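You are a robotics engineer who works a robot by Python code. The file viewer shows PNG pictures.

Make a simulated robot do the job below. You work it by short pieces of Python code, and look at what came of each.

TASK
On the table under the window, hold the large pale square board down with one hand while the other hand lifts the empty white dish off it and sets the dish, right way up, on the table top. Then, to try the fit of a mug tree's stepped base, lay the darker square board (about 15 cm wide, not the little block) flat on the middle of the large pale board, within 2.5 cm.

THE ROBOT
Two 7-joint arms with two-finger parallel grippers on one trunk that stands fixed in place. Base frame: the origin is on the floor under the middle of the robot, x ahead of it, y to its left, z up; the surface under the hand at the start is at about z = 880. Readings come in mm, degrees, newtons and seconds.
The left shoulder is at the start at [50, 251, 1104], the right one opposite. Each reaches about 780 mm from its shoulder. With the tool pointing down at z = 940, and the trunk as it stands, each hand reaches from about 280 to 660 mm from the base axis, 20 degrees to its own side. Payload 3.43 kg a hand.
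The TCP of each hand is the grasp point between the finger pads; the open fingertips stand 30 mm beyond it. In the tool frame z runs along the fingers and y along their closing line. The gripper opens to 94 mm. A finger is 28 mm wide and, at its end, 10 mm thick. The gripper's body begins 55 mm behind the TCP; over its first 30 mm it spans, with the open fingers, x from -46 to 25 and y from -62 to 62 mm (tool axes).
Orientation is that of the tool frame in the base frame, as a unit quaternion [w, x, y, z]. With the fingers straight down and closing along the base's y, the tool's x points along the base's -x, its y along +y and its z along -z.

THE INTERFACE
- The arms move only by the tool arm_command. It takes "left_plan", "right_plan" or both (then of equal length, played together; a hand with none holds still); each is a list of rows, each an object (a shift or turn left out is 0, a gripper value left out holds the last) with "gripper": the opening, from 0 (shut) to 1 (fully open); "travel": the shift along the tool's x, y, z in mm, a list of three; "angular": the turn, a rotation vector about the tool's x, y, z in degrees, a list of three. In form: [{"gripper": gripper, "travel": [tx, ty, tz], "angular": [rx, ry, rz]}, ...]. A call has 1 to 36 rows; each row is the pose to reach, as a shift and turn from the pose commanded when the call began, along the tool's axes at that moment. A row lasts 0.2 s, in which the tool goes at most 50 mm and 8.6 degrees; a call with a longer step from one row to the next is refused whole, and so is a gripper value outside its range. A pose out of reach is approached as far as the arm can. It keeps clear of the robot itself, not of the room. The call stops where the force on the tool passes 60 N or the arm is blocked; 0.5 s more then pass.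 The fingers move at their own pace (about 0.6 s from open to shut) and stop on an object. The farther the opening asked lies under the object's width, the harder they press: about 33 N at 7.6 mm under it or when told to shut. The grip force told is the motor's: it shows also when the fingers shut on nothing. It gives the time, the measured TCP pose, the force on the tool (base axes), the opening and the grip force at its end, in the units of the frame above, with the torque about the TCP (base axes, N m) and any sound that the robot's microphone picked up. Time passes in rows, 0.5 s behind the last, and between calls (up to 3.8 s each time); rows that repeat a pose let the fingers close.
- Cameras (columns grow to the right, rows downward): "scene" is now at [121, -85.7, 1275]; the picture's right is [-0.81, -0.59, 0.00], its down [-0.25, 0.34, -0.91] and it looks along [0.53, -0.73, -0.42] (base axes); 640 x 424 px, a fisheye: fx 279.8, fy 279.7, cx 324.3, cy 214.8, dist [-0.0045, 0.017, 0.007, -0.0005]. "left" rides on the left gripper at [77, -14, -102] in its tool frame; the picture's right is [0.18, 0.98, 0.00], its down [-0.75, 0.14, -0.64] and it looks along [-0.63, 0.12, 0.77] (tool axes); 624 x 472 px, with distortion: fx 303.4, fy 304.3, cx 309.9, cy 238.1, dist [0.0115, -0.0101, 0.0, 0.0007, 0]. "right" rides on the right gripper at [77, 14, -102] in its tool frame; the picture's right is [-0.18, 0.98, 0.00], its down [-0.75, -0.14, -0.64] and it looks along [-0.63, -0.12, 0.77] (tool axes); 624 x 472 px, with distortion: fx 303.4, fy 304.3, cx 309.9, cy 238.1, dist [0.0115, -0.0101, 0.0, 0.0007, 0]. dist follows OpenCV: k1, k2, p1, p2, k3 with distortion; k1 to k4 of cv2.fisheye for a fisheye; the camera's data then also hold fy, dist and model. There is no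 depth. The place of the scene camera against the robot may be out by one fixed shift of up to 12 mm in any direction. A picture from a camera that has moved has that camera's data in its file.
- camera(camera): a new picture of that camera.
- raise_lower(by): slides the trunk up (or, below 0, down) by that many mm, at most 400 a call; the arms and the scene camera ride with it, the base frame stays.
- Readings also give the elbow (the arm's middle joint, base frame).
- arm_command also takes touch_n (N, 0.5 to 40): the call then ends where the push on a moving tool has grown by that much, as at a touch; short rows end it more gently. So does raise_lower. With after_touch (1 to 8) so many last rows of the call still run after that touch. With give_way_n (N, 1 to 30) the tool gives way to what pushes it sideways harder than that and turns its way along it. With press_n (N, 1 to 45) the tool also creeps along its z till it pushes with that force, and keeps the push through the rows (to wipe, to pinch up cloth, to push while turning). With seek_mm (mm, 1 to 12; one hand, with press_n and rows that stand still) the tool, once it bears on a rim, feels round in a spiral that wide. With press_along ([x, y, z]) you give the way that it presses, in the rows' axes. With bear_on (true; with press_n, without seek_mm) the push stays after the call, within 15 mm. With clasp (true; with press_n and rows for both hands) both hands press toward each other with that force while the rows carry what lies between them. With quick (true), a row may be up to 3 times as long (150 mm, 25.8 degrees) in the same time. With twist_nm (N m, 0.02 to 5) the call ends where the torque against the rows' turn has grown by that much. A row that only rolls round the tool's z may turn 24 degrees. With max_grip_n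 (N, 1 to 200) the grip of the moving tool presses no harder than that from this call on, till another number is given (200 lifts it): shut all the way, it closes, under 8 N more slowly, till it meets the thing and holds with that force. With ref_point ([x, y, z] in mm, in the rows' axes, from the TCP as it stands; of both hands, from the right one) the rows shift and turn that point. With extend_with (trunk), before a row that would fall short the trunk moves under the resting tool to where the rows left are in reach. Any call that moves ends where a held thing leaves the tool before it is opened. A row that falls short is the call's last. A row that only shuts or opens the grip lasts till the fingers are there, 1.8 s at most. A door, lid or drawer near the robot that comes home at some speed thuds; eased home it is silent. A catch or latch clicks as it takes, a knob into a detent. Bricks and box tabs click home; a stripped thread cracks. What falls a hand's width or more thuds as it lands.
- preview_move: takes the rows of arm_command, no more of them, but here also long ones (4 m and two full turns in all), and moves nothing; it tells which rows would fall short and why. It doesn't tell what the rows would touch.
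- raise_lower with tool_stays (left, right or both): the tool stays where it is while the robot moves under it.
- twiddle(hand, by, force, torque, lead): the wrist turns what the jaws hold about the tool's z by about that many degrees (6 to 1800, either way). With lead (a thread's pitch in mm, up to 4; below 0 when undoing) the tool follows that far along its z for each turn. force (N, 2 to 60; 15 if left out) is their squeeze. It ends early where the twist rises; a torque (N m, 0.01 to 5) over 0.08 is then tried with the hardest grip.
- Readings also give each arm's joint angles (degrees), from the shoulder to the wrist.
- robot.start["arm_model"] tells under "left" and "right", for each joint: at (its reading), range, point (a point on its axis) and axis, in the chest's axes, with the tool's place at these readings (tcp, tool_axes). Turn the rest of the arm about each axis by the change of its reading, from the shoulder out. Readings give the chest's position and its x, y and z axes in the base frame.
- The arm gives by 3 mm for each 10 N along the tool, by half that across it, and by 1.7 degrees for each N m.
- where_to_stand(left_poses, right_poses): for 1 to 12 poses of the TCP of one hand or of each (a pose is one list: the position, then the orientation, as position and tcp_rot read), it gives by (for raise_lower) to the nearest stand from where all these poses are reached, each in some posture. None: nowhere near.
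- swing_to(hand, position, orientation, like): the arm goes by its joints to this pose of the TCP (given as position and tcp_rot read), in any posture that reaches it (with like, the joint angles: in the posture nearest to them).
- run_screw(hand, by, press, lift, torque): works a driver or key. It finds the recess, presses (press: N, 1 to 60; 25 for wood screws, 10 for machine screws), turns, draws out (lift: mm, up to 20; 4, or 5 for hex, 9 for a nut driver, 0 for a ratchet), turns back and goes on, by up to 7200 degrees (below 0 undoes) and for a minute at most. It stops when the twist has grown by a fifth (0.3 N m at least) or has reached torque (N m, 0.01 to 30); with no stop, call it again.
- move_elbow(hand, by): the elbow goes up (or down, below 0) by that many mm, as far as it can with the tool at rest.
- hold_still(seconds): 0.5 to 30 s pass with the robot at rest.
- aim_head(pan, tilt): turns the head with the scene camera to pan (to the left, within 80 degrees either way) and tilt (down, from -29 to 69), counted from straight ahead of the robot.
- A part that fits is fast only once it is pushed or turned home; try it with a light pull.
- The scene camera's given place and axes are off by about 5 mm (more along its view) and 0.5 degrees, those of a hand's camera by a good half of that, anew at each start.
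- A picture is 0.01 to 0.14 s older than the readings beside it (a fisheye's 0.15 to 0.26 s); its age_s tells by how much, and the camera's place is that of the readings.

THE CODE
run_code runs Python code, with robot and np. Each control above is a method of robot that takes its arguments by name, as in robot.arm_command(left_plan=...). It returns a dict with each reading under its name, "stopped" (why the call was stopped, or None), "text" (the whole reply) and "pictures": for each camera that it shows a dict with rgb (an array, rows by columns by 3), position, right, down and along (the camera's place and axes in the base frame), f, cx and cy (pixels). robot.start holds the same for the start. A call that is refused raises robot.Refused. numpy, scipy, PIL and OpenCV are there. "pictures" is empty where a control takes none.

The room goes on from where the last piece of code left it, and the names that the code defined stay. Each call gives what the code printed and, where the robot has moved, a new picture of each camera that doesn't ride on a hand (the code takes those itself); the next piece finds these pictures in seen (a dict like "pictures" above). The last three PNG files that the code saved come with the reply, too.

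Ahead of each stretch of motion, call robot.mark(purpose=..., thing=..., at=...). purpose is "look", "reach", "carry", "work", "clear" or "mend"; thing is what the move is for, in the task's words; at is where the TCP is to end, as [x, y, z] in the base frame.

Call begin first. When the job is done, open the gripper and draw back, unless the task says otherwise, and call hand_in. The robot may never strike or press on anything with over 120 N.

Request:
begin()

```text
The code runs in /workdir/runs/start0.
clock: 0.0
left_position: [403.4, -20.9, 1147.3]
left_tcp_rot: [0.0, 0.0, 1.0, 0.0]
left_contact_force: [0.5, 0.5, 0.3]
left_ft_torque: [0.01, 0.01, 0.06]
left_gripper_width: 94.0
left_grip_force: 0.0
left_joint angles: [115.0, 0.5, -77.3, 69.7, -69.7, 109.7, -104.4]
left_elbow: [315.1, 235.0, 1234.3]
right_position: [341.1, -444.1, 1175.0]
right_tcp_rot: [0.0, -0.001, 1.0, 0.0]
right_contact_force: [0.2, -0.1, 0.1]
right_ft_torque: [0.0, -0.02, 0.02]
right_gripper_width: 94.1
right_grip_force: 0.1
right_joint angles: [-2.5, 121.7, 25.1, 92.0, -55.8, 107.6, -164.7]
right_elbow: [75.2, -498.1, 1267.6]
trunk travel left (down, up): [-320.0, 112.0]
chest position: [-1.4, -0.6, 1104.1]
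chest axes: [[1.0, 0.0, 0.0], [0.0, 1.0, 0.0], [0.0, 0.0, 1.0]]
head pan, tilt: [-53.9, 25.1]
at 0 s; pictures: scene
```

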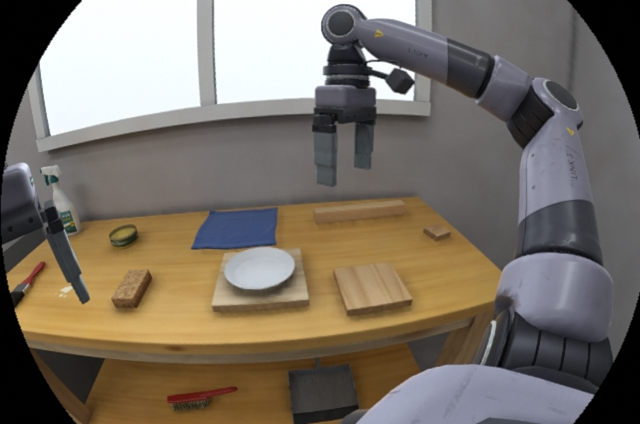

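```python
from PIL import Image
import cv2
print(robot.start.keys())
for k,v in robot.start.items():
    if k not in('pictures',): print(k,v)
P={}
for c in ['scene','left','right']:
    r=robot.camera(camera=c)
    p=r['pictures'][c]
    P[c]=p
    print(c,{k:v for k,v in p.items() if k!='rgb'})
    im=Image.fromarray(p['rgb'])
    im.resize((im.width*2,im.height*2),Image.LANCZOS).save(c+'.png')
```

```text
dict_keys(['stopped', 'text', 'clock', 'left_position', 'left_tcp_rot', 'left_contact_force', 'left_ft_torque', 'left_gripper_width', 'left_grip_force', 'left_joint angles', 'left_elbow', 'right_position', 'right_tcp_rot', 'right_contact_force', 'right_ft_torque', 'right_gripper_width', 'right_grip_force', 'right_joint angles', 'right_elbow', 'trunk travel left (down, up)', 'chest position', 'chest axes', 'head pan, tilt', 'pictures', 'arm_model'])
stopped None
text clock: 0.0
left_position: [403.4, -20.9, 1147.3]
left_tcp_rot: [0.0, 0.0, 1.0, 0.0]
left_contact_force: [0.5, 0.5, 0.3]
left_ft_torque: [0.01, 0.01, 0.06]
left_gripper_width: 94.0
left_grip_force: 0.0
left_joint angles: [115.0, 0.5, -77.3, 69.7, -69.7, 109.7, -104.4]
left_elbow: [315.1, 235.0, 1234.3]
right_position: [341.1, -444.1, 1175.0]
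right_tcp_rot: [0.0, -0.001, 1.0, 0.0]
right_contact_force: [0.2, -0.1, 0.1]
right_ft_torque: [0.0, -0.02, 0.02]
right_gripper_width: 94.1
right_grip_force: 0.1
right_joint angles: [-2.5, 121.7, 25.1, 92.0, -55.8, 107.6, -164.7]
right_elbow: [75.2, -498.1, 1267.6]
trunk travel left (down, up): [-320.0, 112.0]
chest position: [-1.4, -0.6, 1104.1]
chest axes: [[1.0, 0.0, 0.0], [0.0, 1.0, 0.0], [0.0, 0.0, 1.0]]
head pan, tilt: [-53.9, 25.1]
clock 0.0
left_position [403.4, -20.9, 1147.3]
left_tcp_rot [0.0, 0.0, 1.0, 0.0]
left_contact_force [0.5, 0.5, 0.3]
left_ft_torque [0.01, 0.01, 0.06]
left_gripper_width 94.0
left_grip_force 0.0
left_joint angles [115.0, 0.5, -77.3, 69.7, -69.7, 109.7, -104.4]
left_elbow [315.1, 235.0, 1234.3]
right_position [341.1, -444.1, 1175.0]
right_tcp_rot [0.0, -0.001, 1.0, 0.0]
right_contact_force [0.2, -0.1, 0.1]
right_ft_torque [0.0, -0.02, 0.02]
right_gripper_width 94.1
right_grip_force 0.1
right_joint angles [-2.5, 121.7, 25.1, 92.0, -55.8, 107.6, -164.7]
right_elbow [75.2, -498.1, 1267.6]
trunk travel left (down, up) [-320.0, 112.0]
chest position [-1.4, -0.6, 1104.1]
chest axes [[1.0, 0.0, 0.0], [0.0, 1.0, 0.0], [0.0, 0.0, 1.0]]
head pan, tilt [-53.9, 25.1]
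arm_model {'left': {'at': [115.01, 0.47, -77.3, 69.69, -69.73, 109.66, -104.36], 'range': [[-66.0, 170.0], [-23.0, 147.0], [-147.0, 147.0], [2.0, 144.0], [-164.0, 164.0], [-115.0, 115.0], [-172.0, 172.0]], 'point': [[50.0, 186.7, 0.0], [50.0, 251.1, 0.0], [130.9, 251.9, 37.7], [318.0, 234.1, 129.9], [357.2, 157.0, 167.4], [403.0, -21.6, 233.4], [403.0, -21.6, 178.4]], 'axis': [[0.0, -1.0, 0.0], [-0.4228, 0.0, 0.9062], [-0.9062, -0.0083, -0.4228], [0.4141, -0.2198, -0.8833], [-0.2342, 0.912, -0.3368], [0.9686, 0.2487, -0.0001], [0.0, 0.0004, 1.0]], 'slides': [False, False, False, False, False, False, False], 'tcp': [403.0, -21.7, 43.4], 'tool_axes': [[-1.0, -0.0007, 0.0], [-0.0007, 1.0, -0.0004], [0.0, -0.0004, -1.0]]}, 'right': {'at': [-2.49, 121.66, 25.1, 91.98, -55.78, 107.64, -164.7], 'range': [[-66.0, 170.0], [-23.0, 147.0], [-147.0, 147.0], [2.0, 144.0], [-164.0, 164.0], [-115.0, 115.0], [-172.0, 172.0]], 'point': [[50.0, -186.7, 0.0], [50.0, -251.1, 0.0], [52.0, -327.1, 46.8], [75.2, -500.0, 162.5], [161.0, -493.6, 201.2], [341.0, -444.3, 260.5], [341.0, -444.2, 205.5]], 'axis': [[0.0, -1.0, 0.0], [-0.9991, 0.0, 0.0434], [0.0228, -0.8511, 0.5245], [-0.3904, 0.4754, 0.7884], [0.919, 0.252, 0.3032], [-0.2647, 0.9643, 0.0007], [0.0, 0.0008, -1.0]], 'slides': [False, False, False, False, False, False, False], 'tcp': [341.0, -444.1, 70.5], 'tool_axes': [[-1.0, -0.0009, 0.0], [-0.0009, 1.0, 0.0008], [0.0, 0.0008, -1.0]]}}
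scene {'position': array([ 121. ,  -85.7, 1275. ]), 'right': array([-0.8076, -0.5898,  0.    ]), 'down': array([-0.2506,  0.3431, -0.9053]), 'along': array([ 0.5339, -0.7311, -0.4248]), 'f': 279.8, 'cx': 324.3, 'cy': 214.8, 'fy': 279.7, 'dist': array([-0.0045,  0.017 ,  0.007 , -0.0005]), 'model': 'fisheye', 'age_s': 0.186}
left {'position': array([ 326.1,  -36.9, 1249.5]), 'right': array([-1.851e-01,  9.827e-01, -2.000e-04]), 'down': array([0.753 , 0.142 , 0.6425]), 'along': array([ 0.6314,  0.1188, -0.7663]), 'f': 303.4, 'cx': 309.9, 'cy': 238.1, 'fy': 304.3, 'dist': array([ 0.0115, -0.0101,  0.    ,  0.0007,  0.    ]), 'model': 'radial', 'age_s': 0.12}
right {'position': array([ 264. , -430.8, 1275.6]), 'right': array([1.837e-01, 9.830e-01, 8.000e-04]), 'down': array([ 0.7545, -0.1416,  0.6409]), 'along': array([ 0.63  , -0.1172, -0.7676]), 'f': 303.4, 'cx': 309.9, 'cy': 238.1, 'fy': 304.3, 'dist': array([ 0.0115, -0.0101,  0.    ,  0.0007,  0.    ]), 'model': 'radial', 'age_s': 0.115}
at 0 s; pictures: scene.png, left.png, right.png
```

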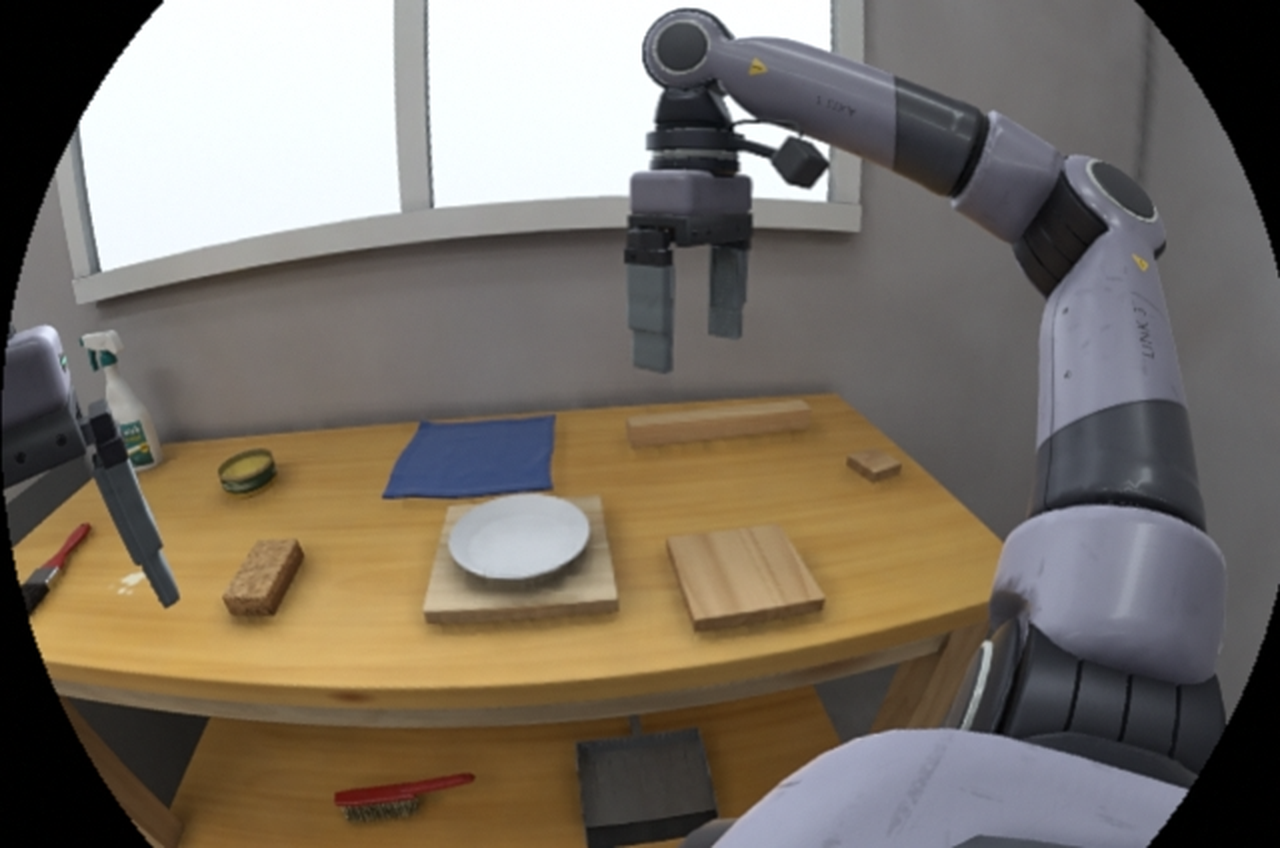

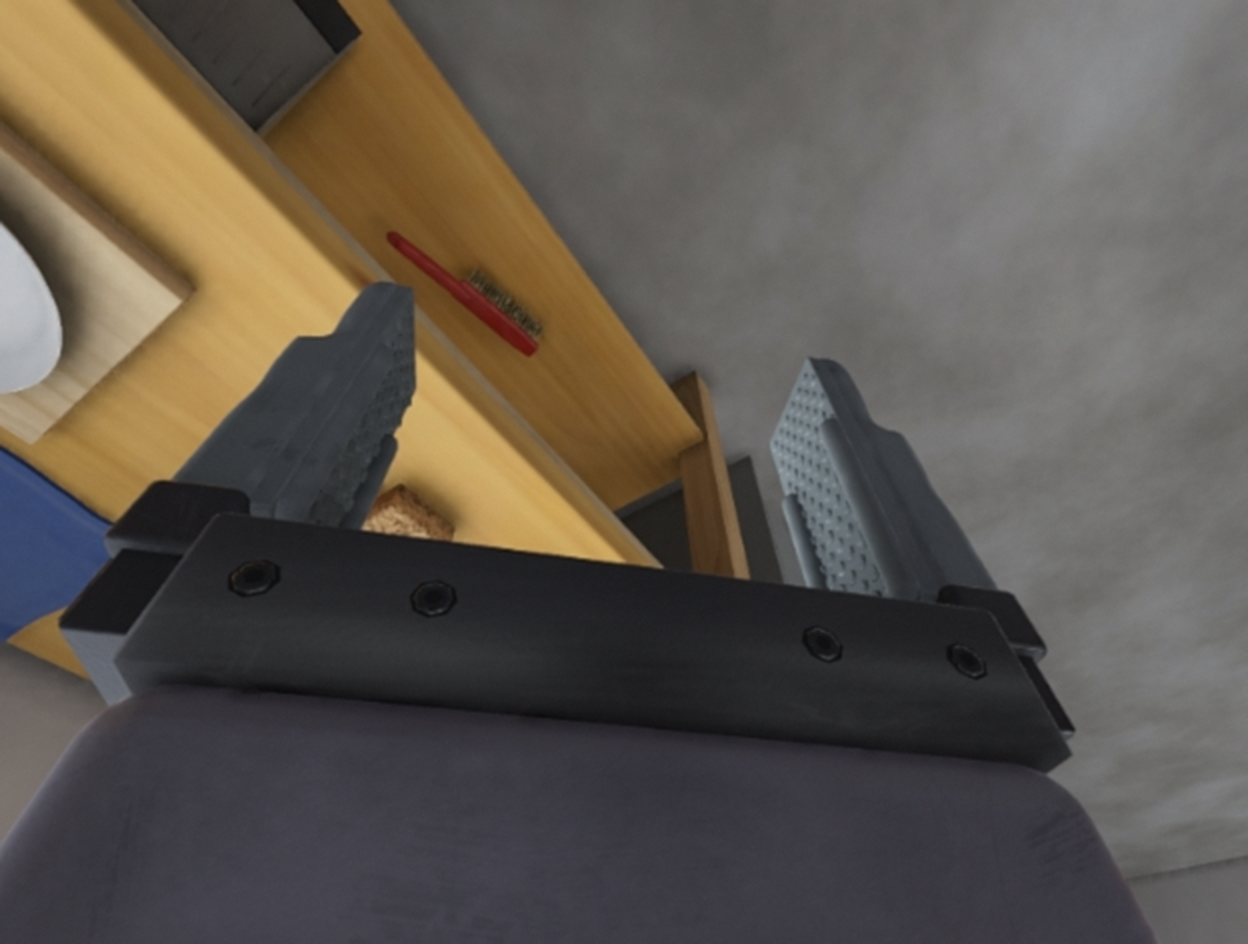

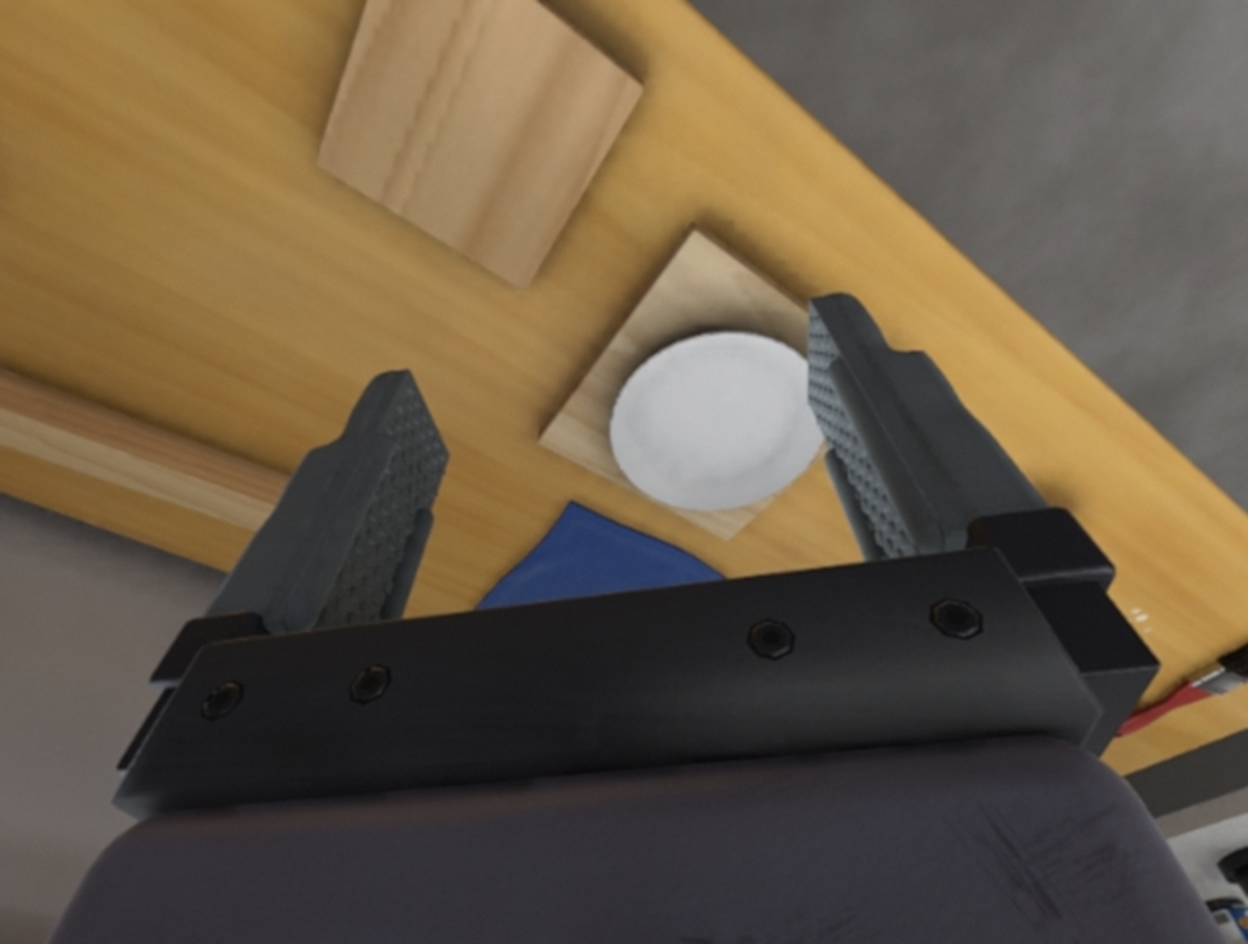

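```python
from scipy.spatial.transform import Rotation as Rot
from scipy.optimize import least_squares
def K(p): return np.array([[p['f'],0,p['cx']],[0,p['fy'],p['cy']],[0,0,1.]])
def RC(p): return np.array([p['right'],p['down'],p['along']]).T
def ray(p,uv):
    uv=np.array(uv,float).reshape(-1,1,2)
    if p['model']=='fisheye': n=cv2.fisheye.undistortPoints(uv,K(p),np.array(p['dist'],float))
    else: n=cv2.undistortPoints(uv,K(p),np.array(p['dist'],float))
    n=n.reshape(-1,2); d=np.c_[n,np.ones(len(n))]@RC(p).T
    d/=np.linalg.norm(d,axis=1)[:,None]
    return d
def onz(p,uv,z):
    d=ray(p,uv); o=np.array(p['position']); return (o+d*((z-o[2])/d[:,2])[:,None]).squeeze()
def proj(p,X):
    X=np.array(X,float).reshape(-1,3); c=(X-p['position'])@RC(p)
    if p['model']=='fisheye': u,_=cv2.fisheye.projectPoints(c.reshape(-1,1,3),np.zeros(3),np.zeros(3),K(p),np.array(p['dist'],float))
    else: u,_=cv2.projectPoints(c.reshape(-1,1,3),np.zeros(3),np.zeros(3),K(p),np.array(p['dist'],float))
    return u.reshape(-1,2)
def tri(obs):
    A=np.zeros((3,3));b=np.zeros(3)
    for p,uv in obs:
        d=ray(p,uv)[0];M=np.eye(3)-np.outer(d,d);A+=M;b+=M@p['position']
    X=np.linalg.solve(A,b)
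    return X,[np.round(proj(p,X)[0]-uv,1) for p,uv in obs]
def avgpic(c,n=6):
    ps=[robot.camera(camera=c)['pictures'][c] for _ in range(n)]
    p=dict(ps[-1]);p['rgb']=np.mean([q['rgb'].astype(float) for q in ps],0).round().astype(np.uint8);return p
def crop(p,box,s,name,pts=None,grid=10):
    x0,y0,x1,y1=box
    im=cv2.resize(p['rgb'][y0:y1,x0:x1],None,fx=s,fy=s,interpolation=cv2.INTER_CUBIC).copy()
    for x in range((x0//grid+1)*grid,x1,grid):
        X=int((x-x0+.5)*s);cv2.line(im,(X,0),(X,8),(255,0,0),1)
        if x%(2*grid)==0: cv2.putText(im,str(x),(X-12,20),0,.4,(255,0,0),1)
    for y in range((y0//grid+1)*grid,y1,grid):
        Y=int((y-y0+.5)*s);cv2.line(im,(0,Y),(8,Y),(255,0,0),1)
        if y%(2*grid)==0: cv2.putText(im,str(y),(10,Y+4),0,.4,(255,0,0),1)
    if pts is not None:
        for u,v in pts: cv2.circle(im,(int(round((u-x0+.5)*s-.5)),int(round((v-y0+.5)*s-.5))),1,(255,0,0),-1)
    Image.fromarray(im).save(name)
S0=avgpic('scene');R0=avgpic('right');L0=avgpic('left')
crop(S0,(200,230,320,325),10,'a.png');crop(S0,(320,245,430,330),10,'b.png');crop(R0,(140,0,430,285),4,'c.png')
print(robot.camera(camera='scene')['text'])
```

```text
taken
at 0 s; pictures: a.png, b.png, c.png
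```

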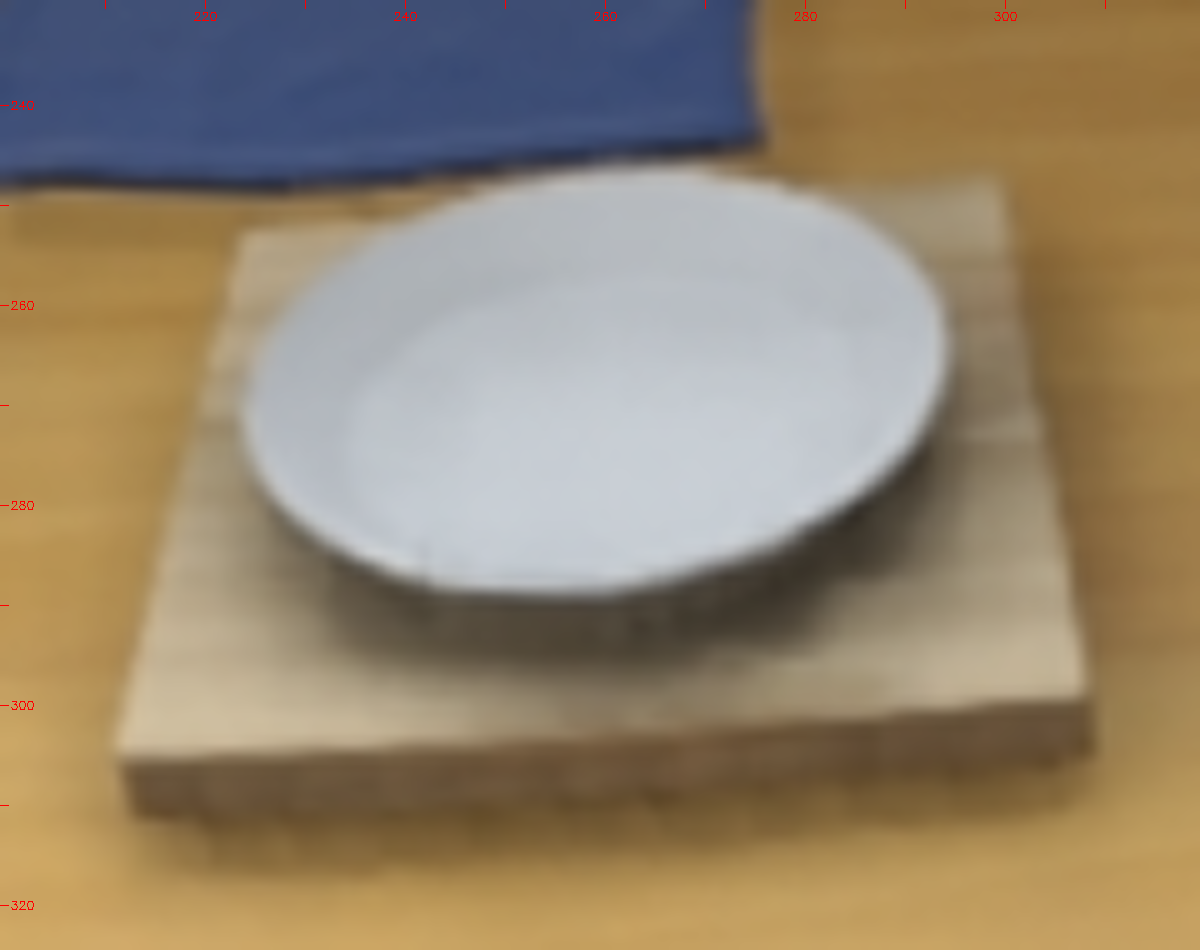

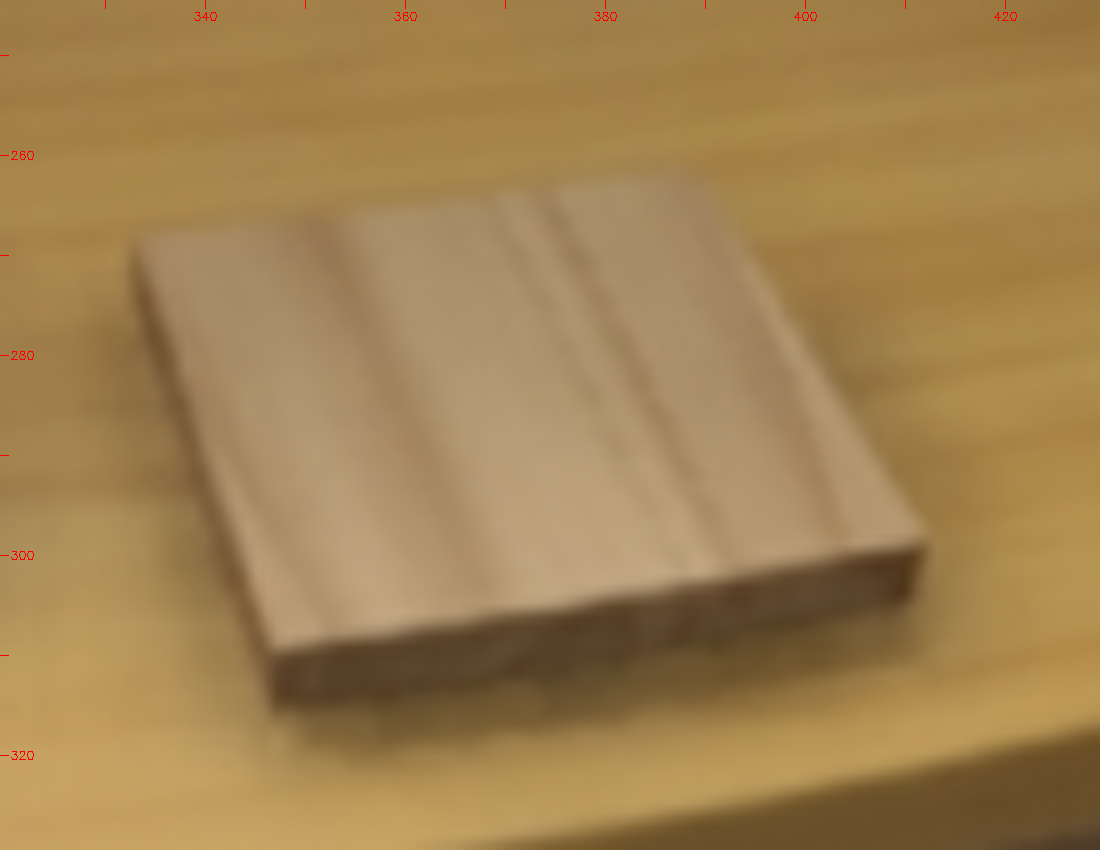

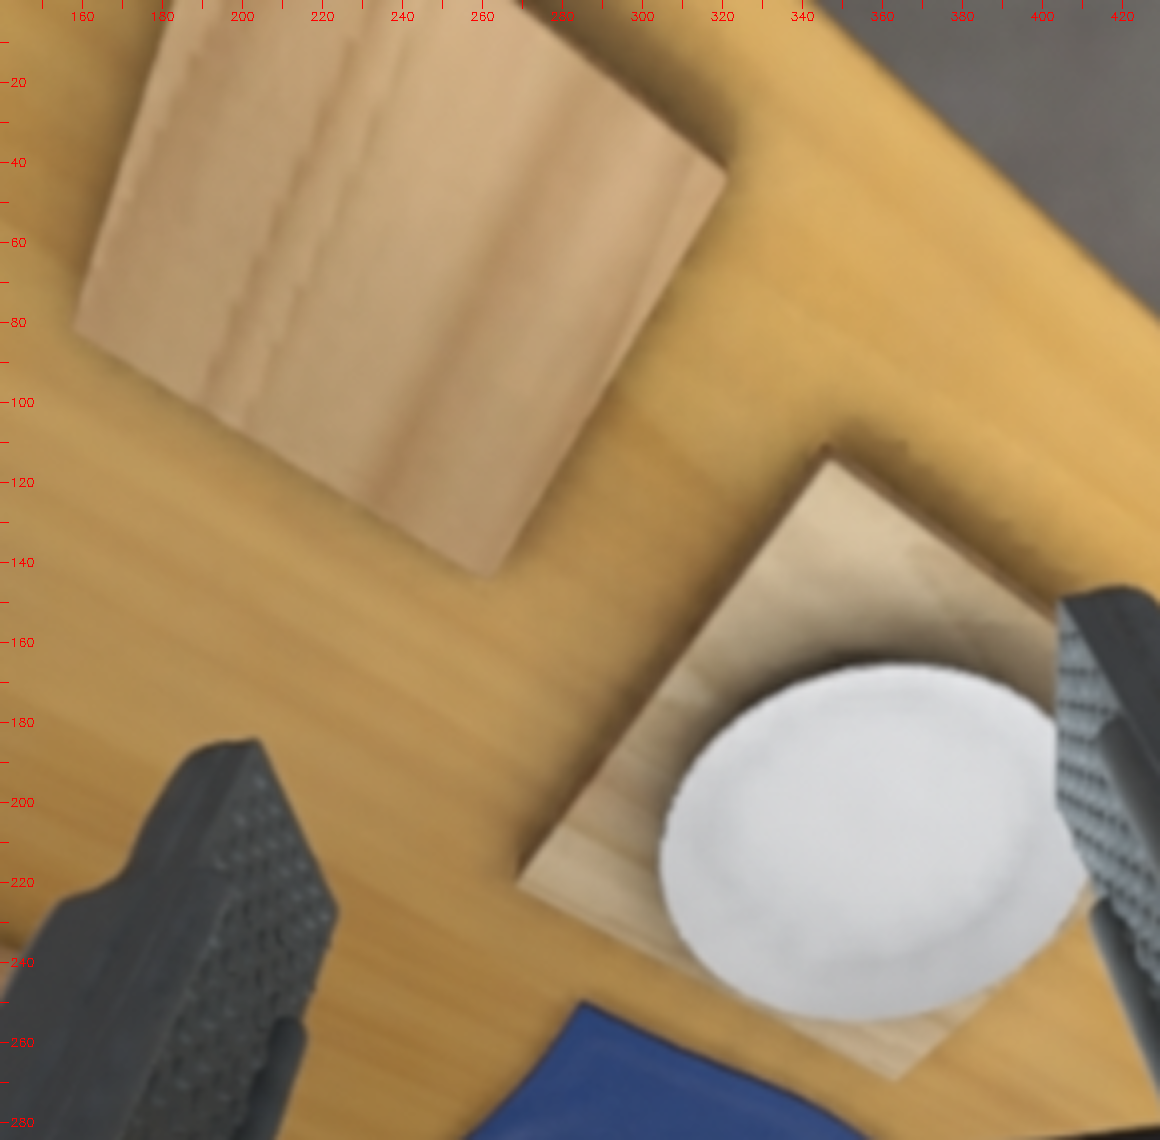

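```python
np.set_printoptions(precision=1,suppress=True,linewidth=150)
sp=dict(NL=(211.0,305.5),NR=(308.6,299.0),FR=(299.7,247.2),FL=(223.6,252.7))
sd=dict(NL=(347.0,309.8),NR=(412.7,298.2),FR=(389.2,261.3),FL=(333.2,268.0))
rd=dict(NL=(321.5,43.75),FL=(262,144.75),FR=(157.5,81.5))
rp=dict(NR=(346.75,113.75),FR=(268.25,220.5),FL=(363.75,269.75))
lp=dict(NL=(92.5,149),FL=(16,221))
for k in sp:
    o=[(S0,sp[k])]+([(R0,rp[k])] if k in rp else [])+([(L0,lp[k])] if k in lp else [])
    print('pale',k,tri(o),onz(S0,sp[k],898))
for k in sd:
    if k in rd: print('dark',k,tri([(S0,sd[k]),(R0,rd[k])]),onz(S0,sd[k],898),onz(R0,rd[k],898))
print(onz(S0,sd['NR'],898))
crop(L0,(0,40,130,250),5,'a.png')
crop(S0,(0,150,320,350),4,'b.png',grid=20);crop(S0,(260,170,540,350),4,'c.png',grid=20)
```

```text
pale NL (array([ 520. , -258.9,  906.4]), [array([ 0.4, -1.3]), array([ 2.4, -0.9])]) [ 526.5 -260.1  898. ]
pale NR (array([ 394.3, -408. ,  889.5]), [array([0.5, 0.2]), array([0.4, 0.7])]) [ 389.4 -400.8  898. ]
pale FR (array([ 534.1, -546.6,  891.9]), [array([0.8, 0.4]), array([0.7, 1.3])]) [ 530.5 -539.8  898. ]
pale FL (array([ 667.9, -405.1,  895.3]), [array([ 2.5, -0.2]), array([1.5, 0.5]), array([3.1, 1.6])]) [ 668.3 -397.9  898. ]
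dark NL (array([ 315.8, -427.3,  888.9]), [array([0.2, 0. ]), array([0.2, 0.3])]) [ 311.5 -419.2  898. ] [ 314.3 -427.5  898. ]
dark FR (array([ 315.9, -616.5,  896.6]), [array([-0., -0.]), array([-0.1, -0.1])]) [ 315.1 -614.6  898. ] [ 315.8 -615.8  898. ]
dark FL (array([ 411.9, -521. ,  893.8]), [array([0.6, 0.2]), array([0.6, 0.9])]) [ 410.2 -516.1  898. ] [ 408.8 -520.5  898. ]
[ 216.9 -519.6  898. ]
at 0 s; pictures: a.png, b.png, c.png
```

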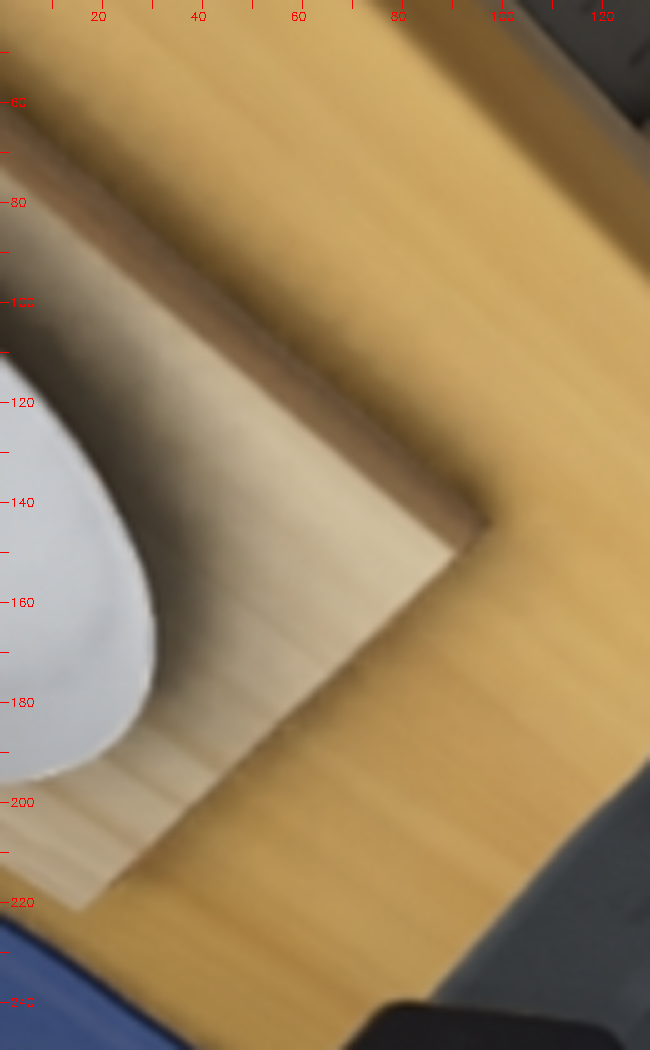

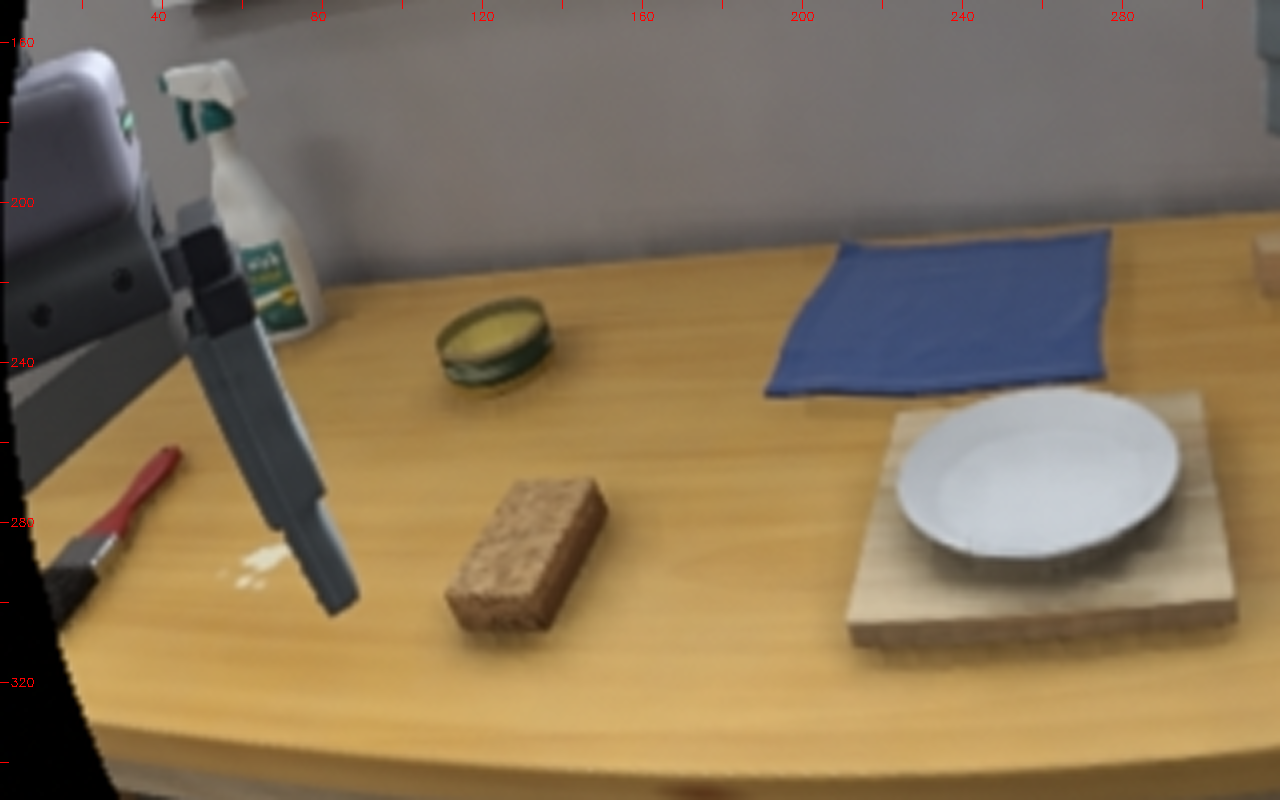

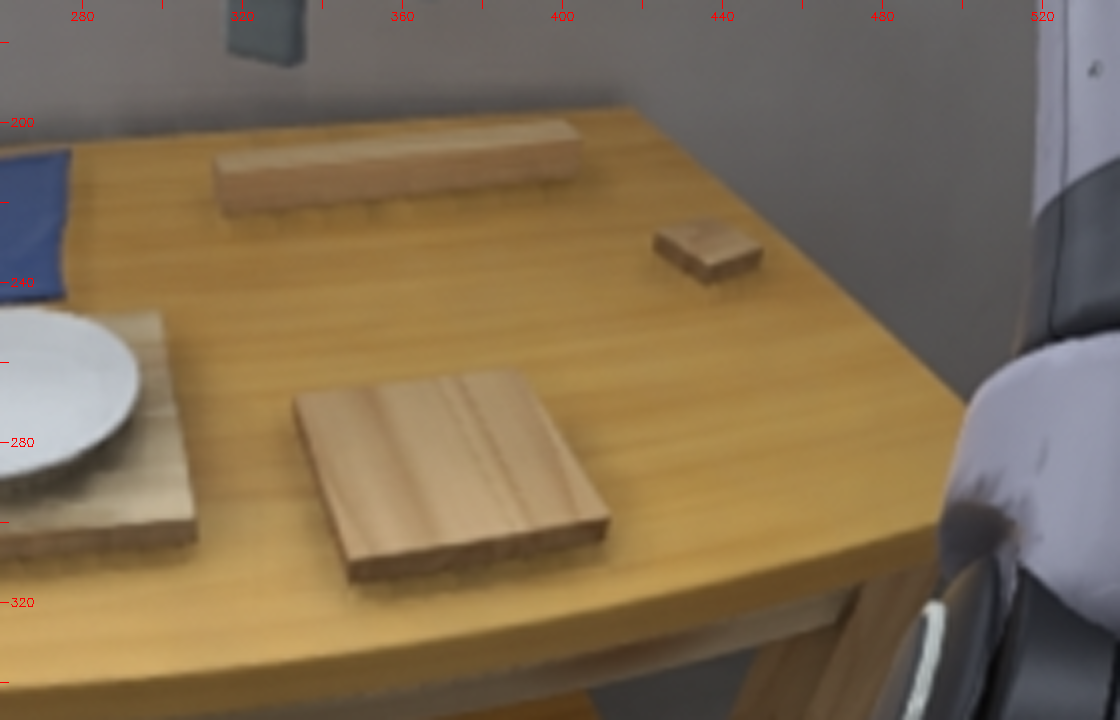

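```python
U=np.array([1,1,0])/2**.5; V=np.array([1,-1,0])/2**.5; Z=np.array([0,0,1.])
def uvz(u,v,z): return u*U+v*V+z*Z
def touv(X): X=np.array(X); return np.stack([X@U,X@V,X@Z],-1)
def top(p,z,ur,vr,s,name,grid=100):
    us=np.arange(ur[1],ur[0],-1/s); vs=np.arange(vr[1],vr[0],-1/s)
    uu,vv=np.meshgrid(us,vs); X=uu[...,None]*U+vv[...,None]*V+z*Z
    q=proj(p,X.reshape(-1,3)).reshape(*uu.shape,2).astype(np.float32)
    im=cv2.remap(p['rgb'],q[...,0],q[...,1],cv2.INTER_CUBIC)
    for u in range(int(np.ceil(ur[0]/grid))*grid,ur[1],grid):
        for v in range(int(np.ceil(vr[0]/grid))*grid,vr[1],grid):
            cv2.drawMarker(im,(int((ur[1]-u)*s),int((vr[1]-v)*s)),(255,0,0),cv2.MARKER_CROSS,7)
        cv2.putText(im,str(u),(int((ur[1]-u)*s)-12,12),0,.4,(255,0,0),1)
    for v in range(int(np.ceil(vr[0]/grid))*grid,vr[1],grid): cv2.putText(im,str(v),(2,int((vr[1]-v)*s)+4),0,.4,(255,0,0),1)
    Image.fromarray(im).save(name)
top(S0,877,(-650,800),(380,1150),1,'a.png')
top(R0,877,(-400,400),(380,1000),1.5,'b.png')
# dish rim from mask
def rimpts(p,seed,thr=None):
    rgb=p['rgb'].astype(float)
    s=4
    big=cv2.resize(p['rgb'],None,fx=s,fy=s,interpolation=cv2.INTER_CUBIC).astype(float)
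    m=((big[...,2]>big[...,0]-14)&(big[...,2]>(thr or 140))&(big[...,0]>125)).astype(np.uint8)
    m=cv2.morphologyEx(m,cv2.MORPH_OPEN,np.ones((15,15),np.uint8))
    n,lab=cv2.connectedComponents(m)
    mm=(lab==lab[int(seed[1]*s),int(seed[0]*s)]).astype(np.uint8)
    c=max(cv2.findContours(mm,cv2.RETR_EXTERNAL,cv2.CHAIN_APPROX_NONE)[0],key=len)[:,0,:]
    return (c[::8]+.5)/s-.5
cs=rimpts(S0,(260,268));cr=rimpts(R0,(355,210));cl=rimpts(L0,(10,165))
cr=cr[cr[:,0]<400];cl=cl[cl[:,0]>2]
def circ(X):
    A=np.c_[2*X[:,0],2*X[:,1],np.ones(len(X))];s=np.linalg.lstsq(A,(X[:,:2]**2).sum(1),rcond=None)[0]
    r=np.sqrt(s[2]+s[0]**2+s[1]**2);return np.array([s[0],s[1],r,np.std(np.hypot(X[:,0]-s[0],X[:,1]-s[1]))])
for z in (910,915,920,925,930):
    print(z,circ(onz(S0,cs,z)),circ(onz(R0,cr,z)),circ(onz(L0,cl,z)))
```

```text
910 [ 539.4 -407.6   80.6    1.1] [ 533.3 -408.5   78.4    0.3] [ 533.2 -415.6   78.8    0.1]
915 [ 533.7 -403.2   79.5    1.1] [ 529.6 -408.8   77.3    0.3] [ 530.1 -410.    77.6    0.1]
920 [ 528.  -398.7   78.4    1.1] [ 525.9 -409.1   76.3    0.3] [ 527.1 -404.5   76.5    0.1]
925 [ 522.3 -394.3   77.2    1.1] [ 522.2 -409.4   75.2    0.3] [ 524.  -398.9   75.3    0.1]
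930 [ 516.5 -389.9   76.1    1.1] [ 518.6 -409.7   74.1    0.3] [ 521.  -393.3   74.2    0.1]
at 0 s; pictures: a.png, b.png
```

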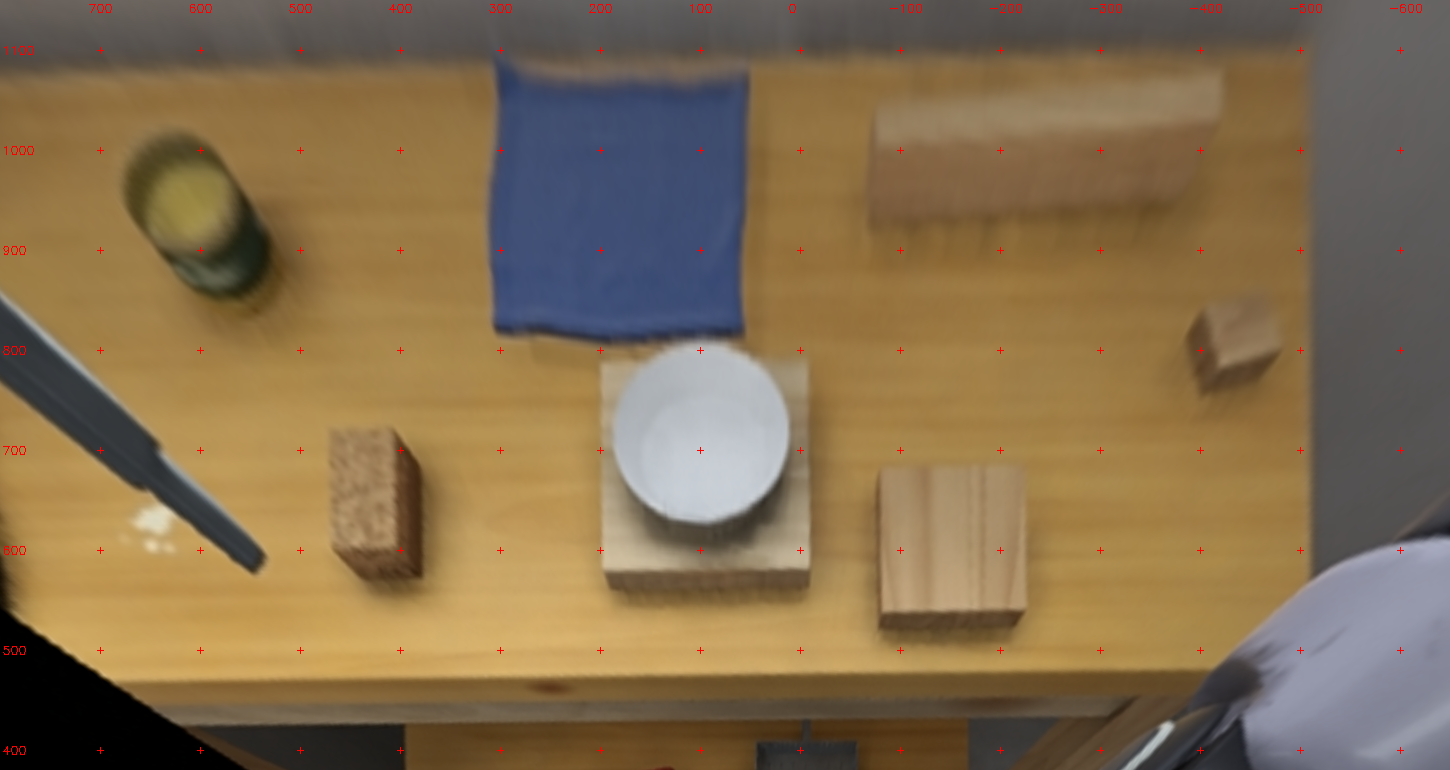

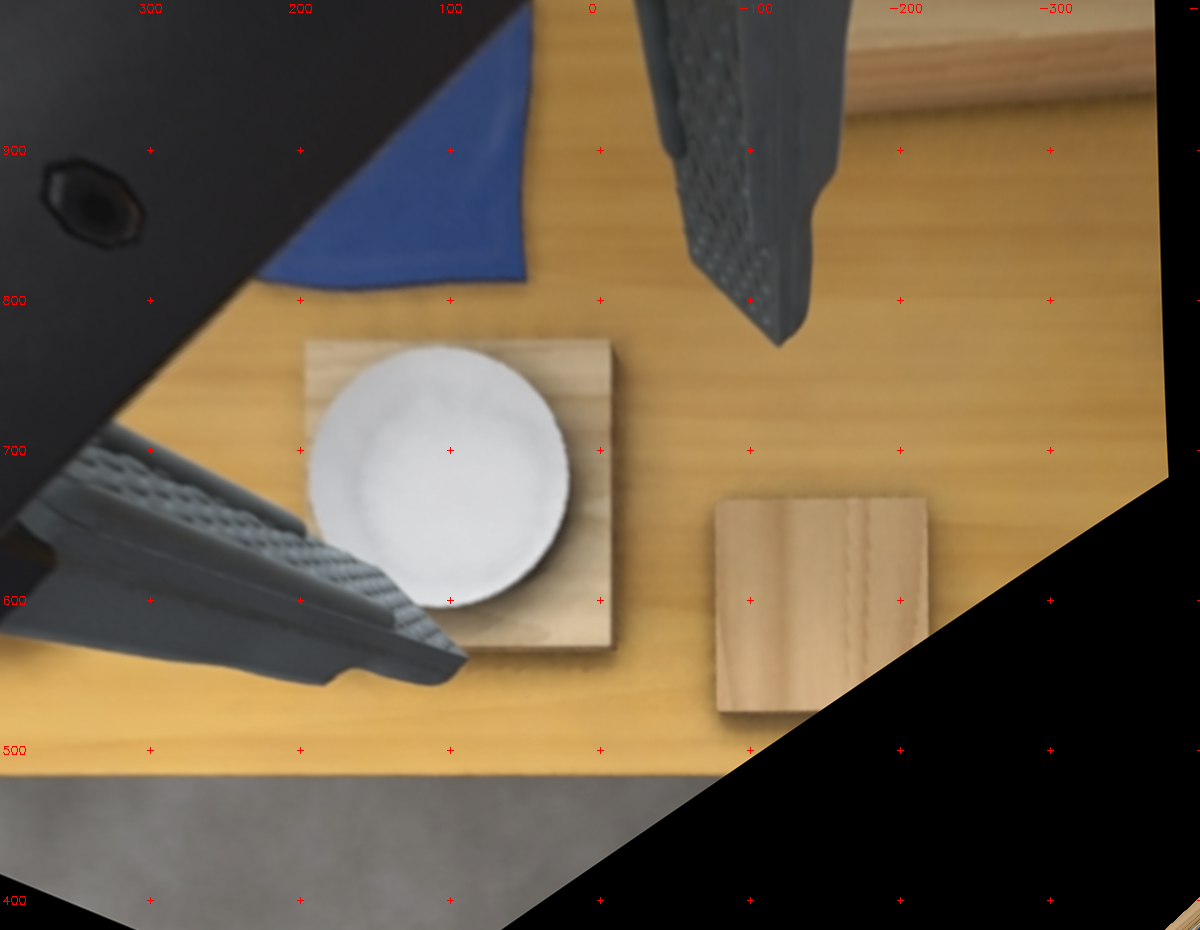

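```python
from scipy.spatial.transform import Slerp
from scipy.interpolate import CubicSpline, PchipInterpolator
def q2R(q): return Rot.from_quat([q[1],q[2],q[3],q[0]])
def R2q(R): x,y,z,w=R.as_quat(); return [float(w),float(x),float(y),float(z)]
last=dict(robot.start)
def meas(h): return np.array(last[h+'_position']),q2R(last[h+'_tcp_rot'])
cmd={h:meas(h) for h in('left','right')}; grip={'left':1.,'right':1.}
def head(a): a=np.radians(a); return np.array([np.cos(a),np.sin(a),0])
def Rside(az,phi):  # closing line in the vertical plane, +y finger upper, pitched down by phi
    h=head(az);p=np.radians(phi);z=h*np.cos(p)-Z*np.sin(p);x=np.cross(Z,h);return Rot.from_matrix(np.c_[x,np.cross(z,x),z])
def Rflat(az,phi):  # closing line level
    h=head(az);p=np.radians(phi);z=h*np.cos(p)-Z*np.sin(p);y=np.cross(Z,h);return Rot.from_matrix(np.c_[np.cross(y,z),y,z])
def path(h,wps,n=None,step=38,astep=7.0,ease=True):
    ps=[cmd[h][0]]+[np.array(w[0],float) for w in wps]; Rs=[cmd[h][1]]+[w[1] for w in wps]
    gs=[grip[h]]
    for w in wps: gs.append(w[2] if len(w)>2 and w[2] is not None else gs[-1])
    d=[max(np.linalg.norm(ps[i+1]-ps[i])/step,np.degrees((Rs[i].inv()*Rs[i+1]).magnitude())/astep,1e-3) for i in range(len(wps))]
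    s=np.r_[0,np.cumsum(d)]
    fp=PchipInterpolator(s,touv(np.array(ps))); fr=Slerp(s,Rot.concatenate(Rs))
    if n is None: n=max(2,int(np.ceil(s[-1]+(1.5 if ease else 0))))
    w=np.ones(n)
    if ease and n>=3:
        w[0]=w[-1]=.45
        if n>=6: w[1]=w[-2]=.8
    t=np.clip(np.cumsum(w)/w.sum()*s[-1],0,s[-1])
    return [(uvz(*fp(x)),fr(x),float(np.interp(x,s,gs))) for x in t]
def rows(h,poses):
    p0,R0_=cmd[h];out=[]
    for p,R,g in poses:
        r={'travel':[float(x) for x in R0_.inv().apply(p-p0)],'angular':[float(x) for x in (R0_.inv()*R).as_rotvec(degrees=True)]}
        if g is not None: r['gripper']=float(np.clip(g,0,1))
        out.append(r)
    return out
def plans(left=None,right=None):
    kw={}
    if left: kw['left_plan']=rows('left',left)
    if right: kw['right_plan']=rows('right',right)
    return kw
def show(r,hs=('left','right')):
    print('t',r.get('clock'),'stopped',r['stopped'],'chest',r.get('chest position'))
    for h in hs: print(' ',h,'uvz',touv(r[h+'_position']),'F',r[h+'_contact_force'],'T',r[h+'_ft_torque'],'w',r[h+'_gripper_width'],r[h+'_grip_force'],'q',r[h+'_joint angles'],'elb',r[h+'_elbow'])
    std=set(robot.start.keys())
    for l in r['text'].split('\n'):
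        if l.split(':')[0] not in std: print('  >',l)
def go(left=None,right=None,**kw):
    r=robot.arm_command(**plans(left,right),**kw); last.update(r)
    for h,p in(('left',left),('right',right)):
        if p:
            if r['stopped'] or 'press_n' in kw or np.linalg.norm(meas(h)[0]-p[-1][0])>4: cmd[h]=meas(h)
            else: cmd[h]=(p[-1][0],p[-1][1])
            if p[-1][2] is not None: grip[h]=p[-1][2]
            print(h,'err',meas(h)[0]-p[-1][0],(meas(h)[1]*p[-1][1].inv()).as_rotvec(degrees=True))
    show(r);return r
def pose7(p,R): return [float(x) for x in p]+R2q(R)
RL=Rflat(-48,36)
Lc=uvz(164,586,896)           # contact of the lower tip edge
Lp=Lc-RL.apply([14,0,30])
RD=Rside(0,42)
Dc=np.array([529,-408,916.5])
Dpre=Dc-77*head(0)-RD.apply([0,0,85])
lw=[(uvz(215,470,1040),Slerp([0,1],Rot.concatenate([cmd['left'][1],RL]))(.65),.3),(Lp+Z*22,RL,0)]
rw=[(Dpre,RD,.4)]
pl=path('left',lw);pr=path('right',rw);n=max(len(pl),len(pr));print(len(pl),len(pr))
pl=path('left',lw,n);pr=path('right',rw,n)
print(robot.preview_move(**plans(pl+[(Lp-Z*8,RL,0)],pr+[pr[-1]]))['text'])
for ps in ([pose7(uvz(-147,445,887),Rside(-45,0))],[pose7(uvz(-147,395,887),Rside(-45,0))],[pose7(uvz(-147,690,912),Rside(-45,90)),pose7(uvz(-147,590,912),Rside(-45,90))],[pose7(uvz(89,600,950),Rside(-45,25))]):
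    print(robot.where_to_stand(right_poses=ps)['text'])
```

```text
12 16
left hand would fall short: row 13, 14, 15, 16, 17 (row 13: the arm would meet the robot's body; short by 18.0 mm and 3.0 degrees; no clear posture reaches the last pose from here; with extend_with the robot looks for a place from which the rows are in reach)
by: 0.0
by: 100.0
by: 0.0
by: 0.0
at 0 s; pictures: scene
```

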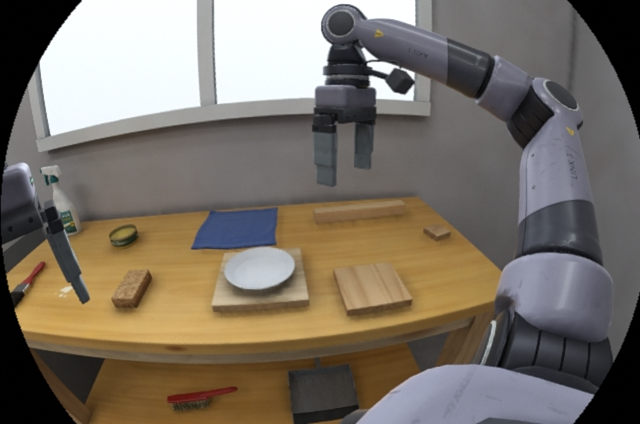

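```python
AM=robot.start['arm_model']
def fk(h,q,chest=None):
    m=AM[h];R=Rot.identity();t=np.zeros(3);pts=[]
    for i in range(7):
        p=np.array(m['point'][i]);a=np.array(m['axis'][i])
        pts.append(R.apply(p)+t)
        Ri=Rot.from_rotvec(a/np.linalg.norm(a)*np.radians(q[i]-m['at'][i]))
        t=t+R.apply(p-Ri.apply(p));R=R*Ri
    c=np.array(last['chest position'] if chest is None else chest)
    return R.apply(m['tcp'])+t+c,R*Rot.from_matrix(np.array(m['tool_axes']).T),np.array(pts)+c
for az in(-55,-65,-75):
  for phi in(15,25,35,45):
    R=Rflat(az,phi);p=uvz(167,584,893)-R.apply([14,0,30])
    w=robot.where_to_stand(left_poses=[pose7(p,R),pose7(p+25*Z,R)])['text']
    pl=path('left',[(p+25*Z,R,0)])+[(p,R,0)]
    print(az,phi,w,'|',robot.preview_move(**plans(pl))['text'][:260])
```

```text
-55 15 by: -100.0 | left hand would fall short: row 15, 16 (row 15: the arm would meet the robot's body; short by 6.0 mm and 2.0 degrees; the last pose is in reach with the trunk moved by -50.0 mm; with extend_with the robot looks for a place from which the rows are in reach)
-55 25 by: None | left hand would fall short: row 14, 15 (row 14: the arm would meet the robot's body; short by 13.0 mm and 3.0 degrees; no clear posture reaches the last pose from here; with extend_with the robot looks for a place from which the rows are in reach)
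-55 35 by: None | left hand would fall short: row 11, 12, 13, 14 (row 11: the arm would meet the robot's body; short by 14.0 mm and 3.0 degrees; no clear posture reaches the last pose from here; with extend_with the robot looks for a place from which the rows are in reach)
-55 45 by: None | left hand would fall short: row 9, 10, 11, 12, 13 (row 9: the arm would meet the robot's body; short by 36.0 mm and 7.0 degrees; no clear posture reaches the last pose from here; with extend_with the robot looks for a place from which the rows are in reach)
-65 15 by: -100.0 | every row is in reach
-65 25 by: -100.0 | left hand would fall short: row 15, 16 (row 15: the arm would meet the robot's body; short by 5.0 mm and 1.0 degrees; the last pose is in reach with the trunk moved by -100.0 mm; with extend_with the robot looks for a place from which the rows are in reach)
-65 35 by: None | left hand would fall short: row 13, 14, 15 (row 13: the arm would meet the robot's body; short by 24.0 mm and 6.0 degrees; no clear posture reaches the last pose from here; with extend_with the robot looks for a place from which the rows are in reach)
-65 45 by: None | left hand would fall short: row 10, 11, 12, 13, 14 (row 10: the arm would meet the robot's body; short by 26.0 mm and 6.0 degrees; no clear posture reaches the last pose from here; with extend_with the robot looks for a place from which the rows are in reach)
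-75 15 by: -100.0 | left hand would fall short: row 17, 18 (row 17: the arm would meet the robot's body; short by 10.0 mm and 3.0 degrees; the last pose is in reach with the trunk moved by -50.0 mm; with extend_with the robot looks for a place from which the rows are in reach)
-75 25 by: None | left hand would fall short: row 14, 15, 16, 17 (row 14: joint 7 at its end (1 is at the shoulder); short by 14.0 mm and 4.0 degrees; no clear posture reaches the last pose from here; with extend_with the robot looks for a place from which the rows are in reach
-75 35 by: None | left hand would fall short: row 13, 14, 15, 16 (row 13: joint 7 at its end (1 is at the shoulder); short by 24.0 mm and 6.0 degrees; no clear posture reaches the last pose from here; with extend_with the robot looks for a place from which the rows are in reach
-75 45 by: None | left hand would fall short: row 11, 12, 13, 14, 15 (row 11: the arm would meet the robot's body; short by 26.0 mm and 6.0 degrees; no clear posture reaches the last pose from here; with extend_with the robot looks for a place from which the rows are in reach)
at 0 s; pictures: scene
```

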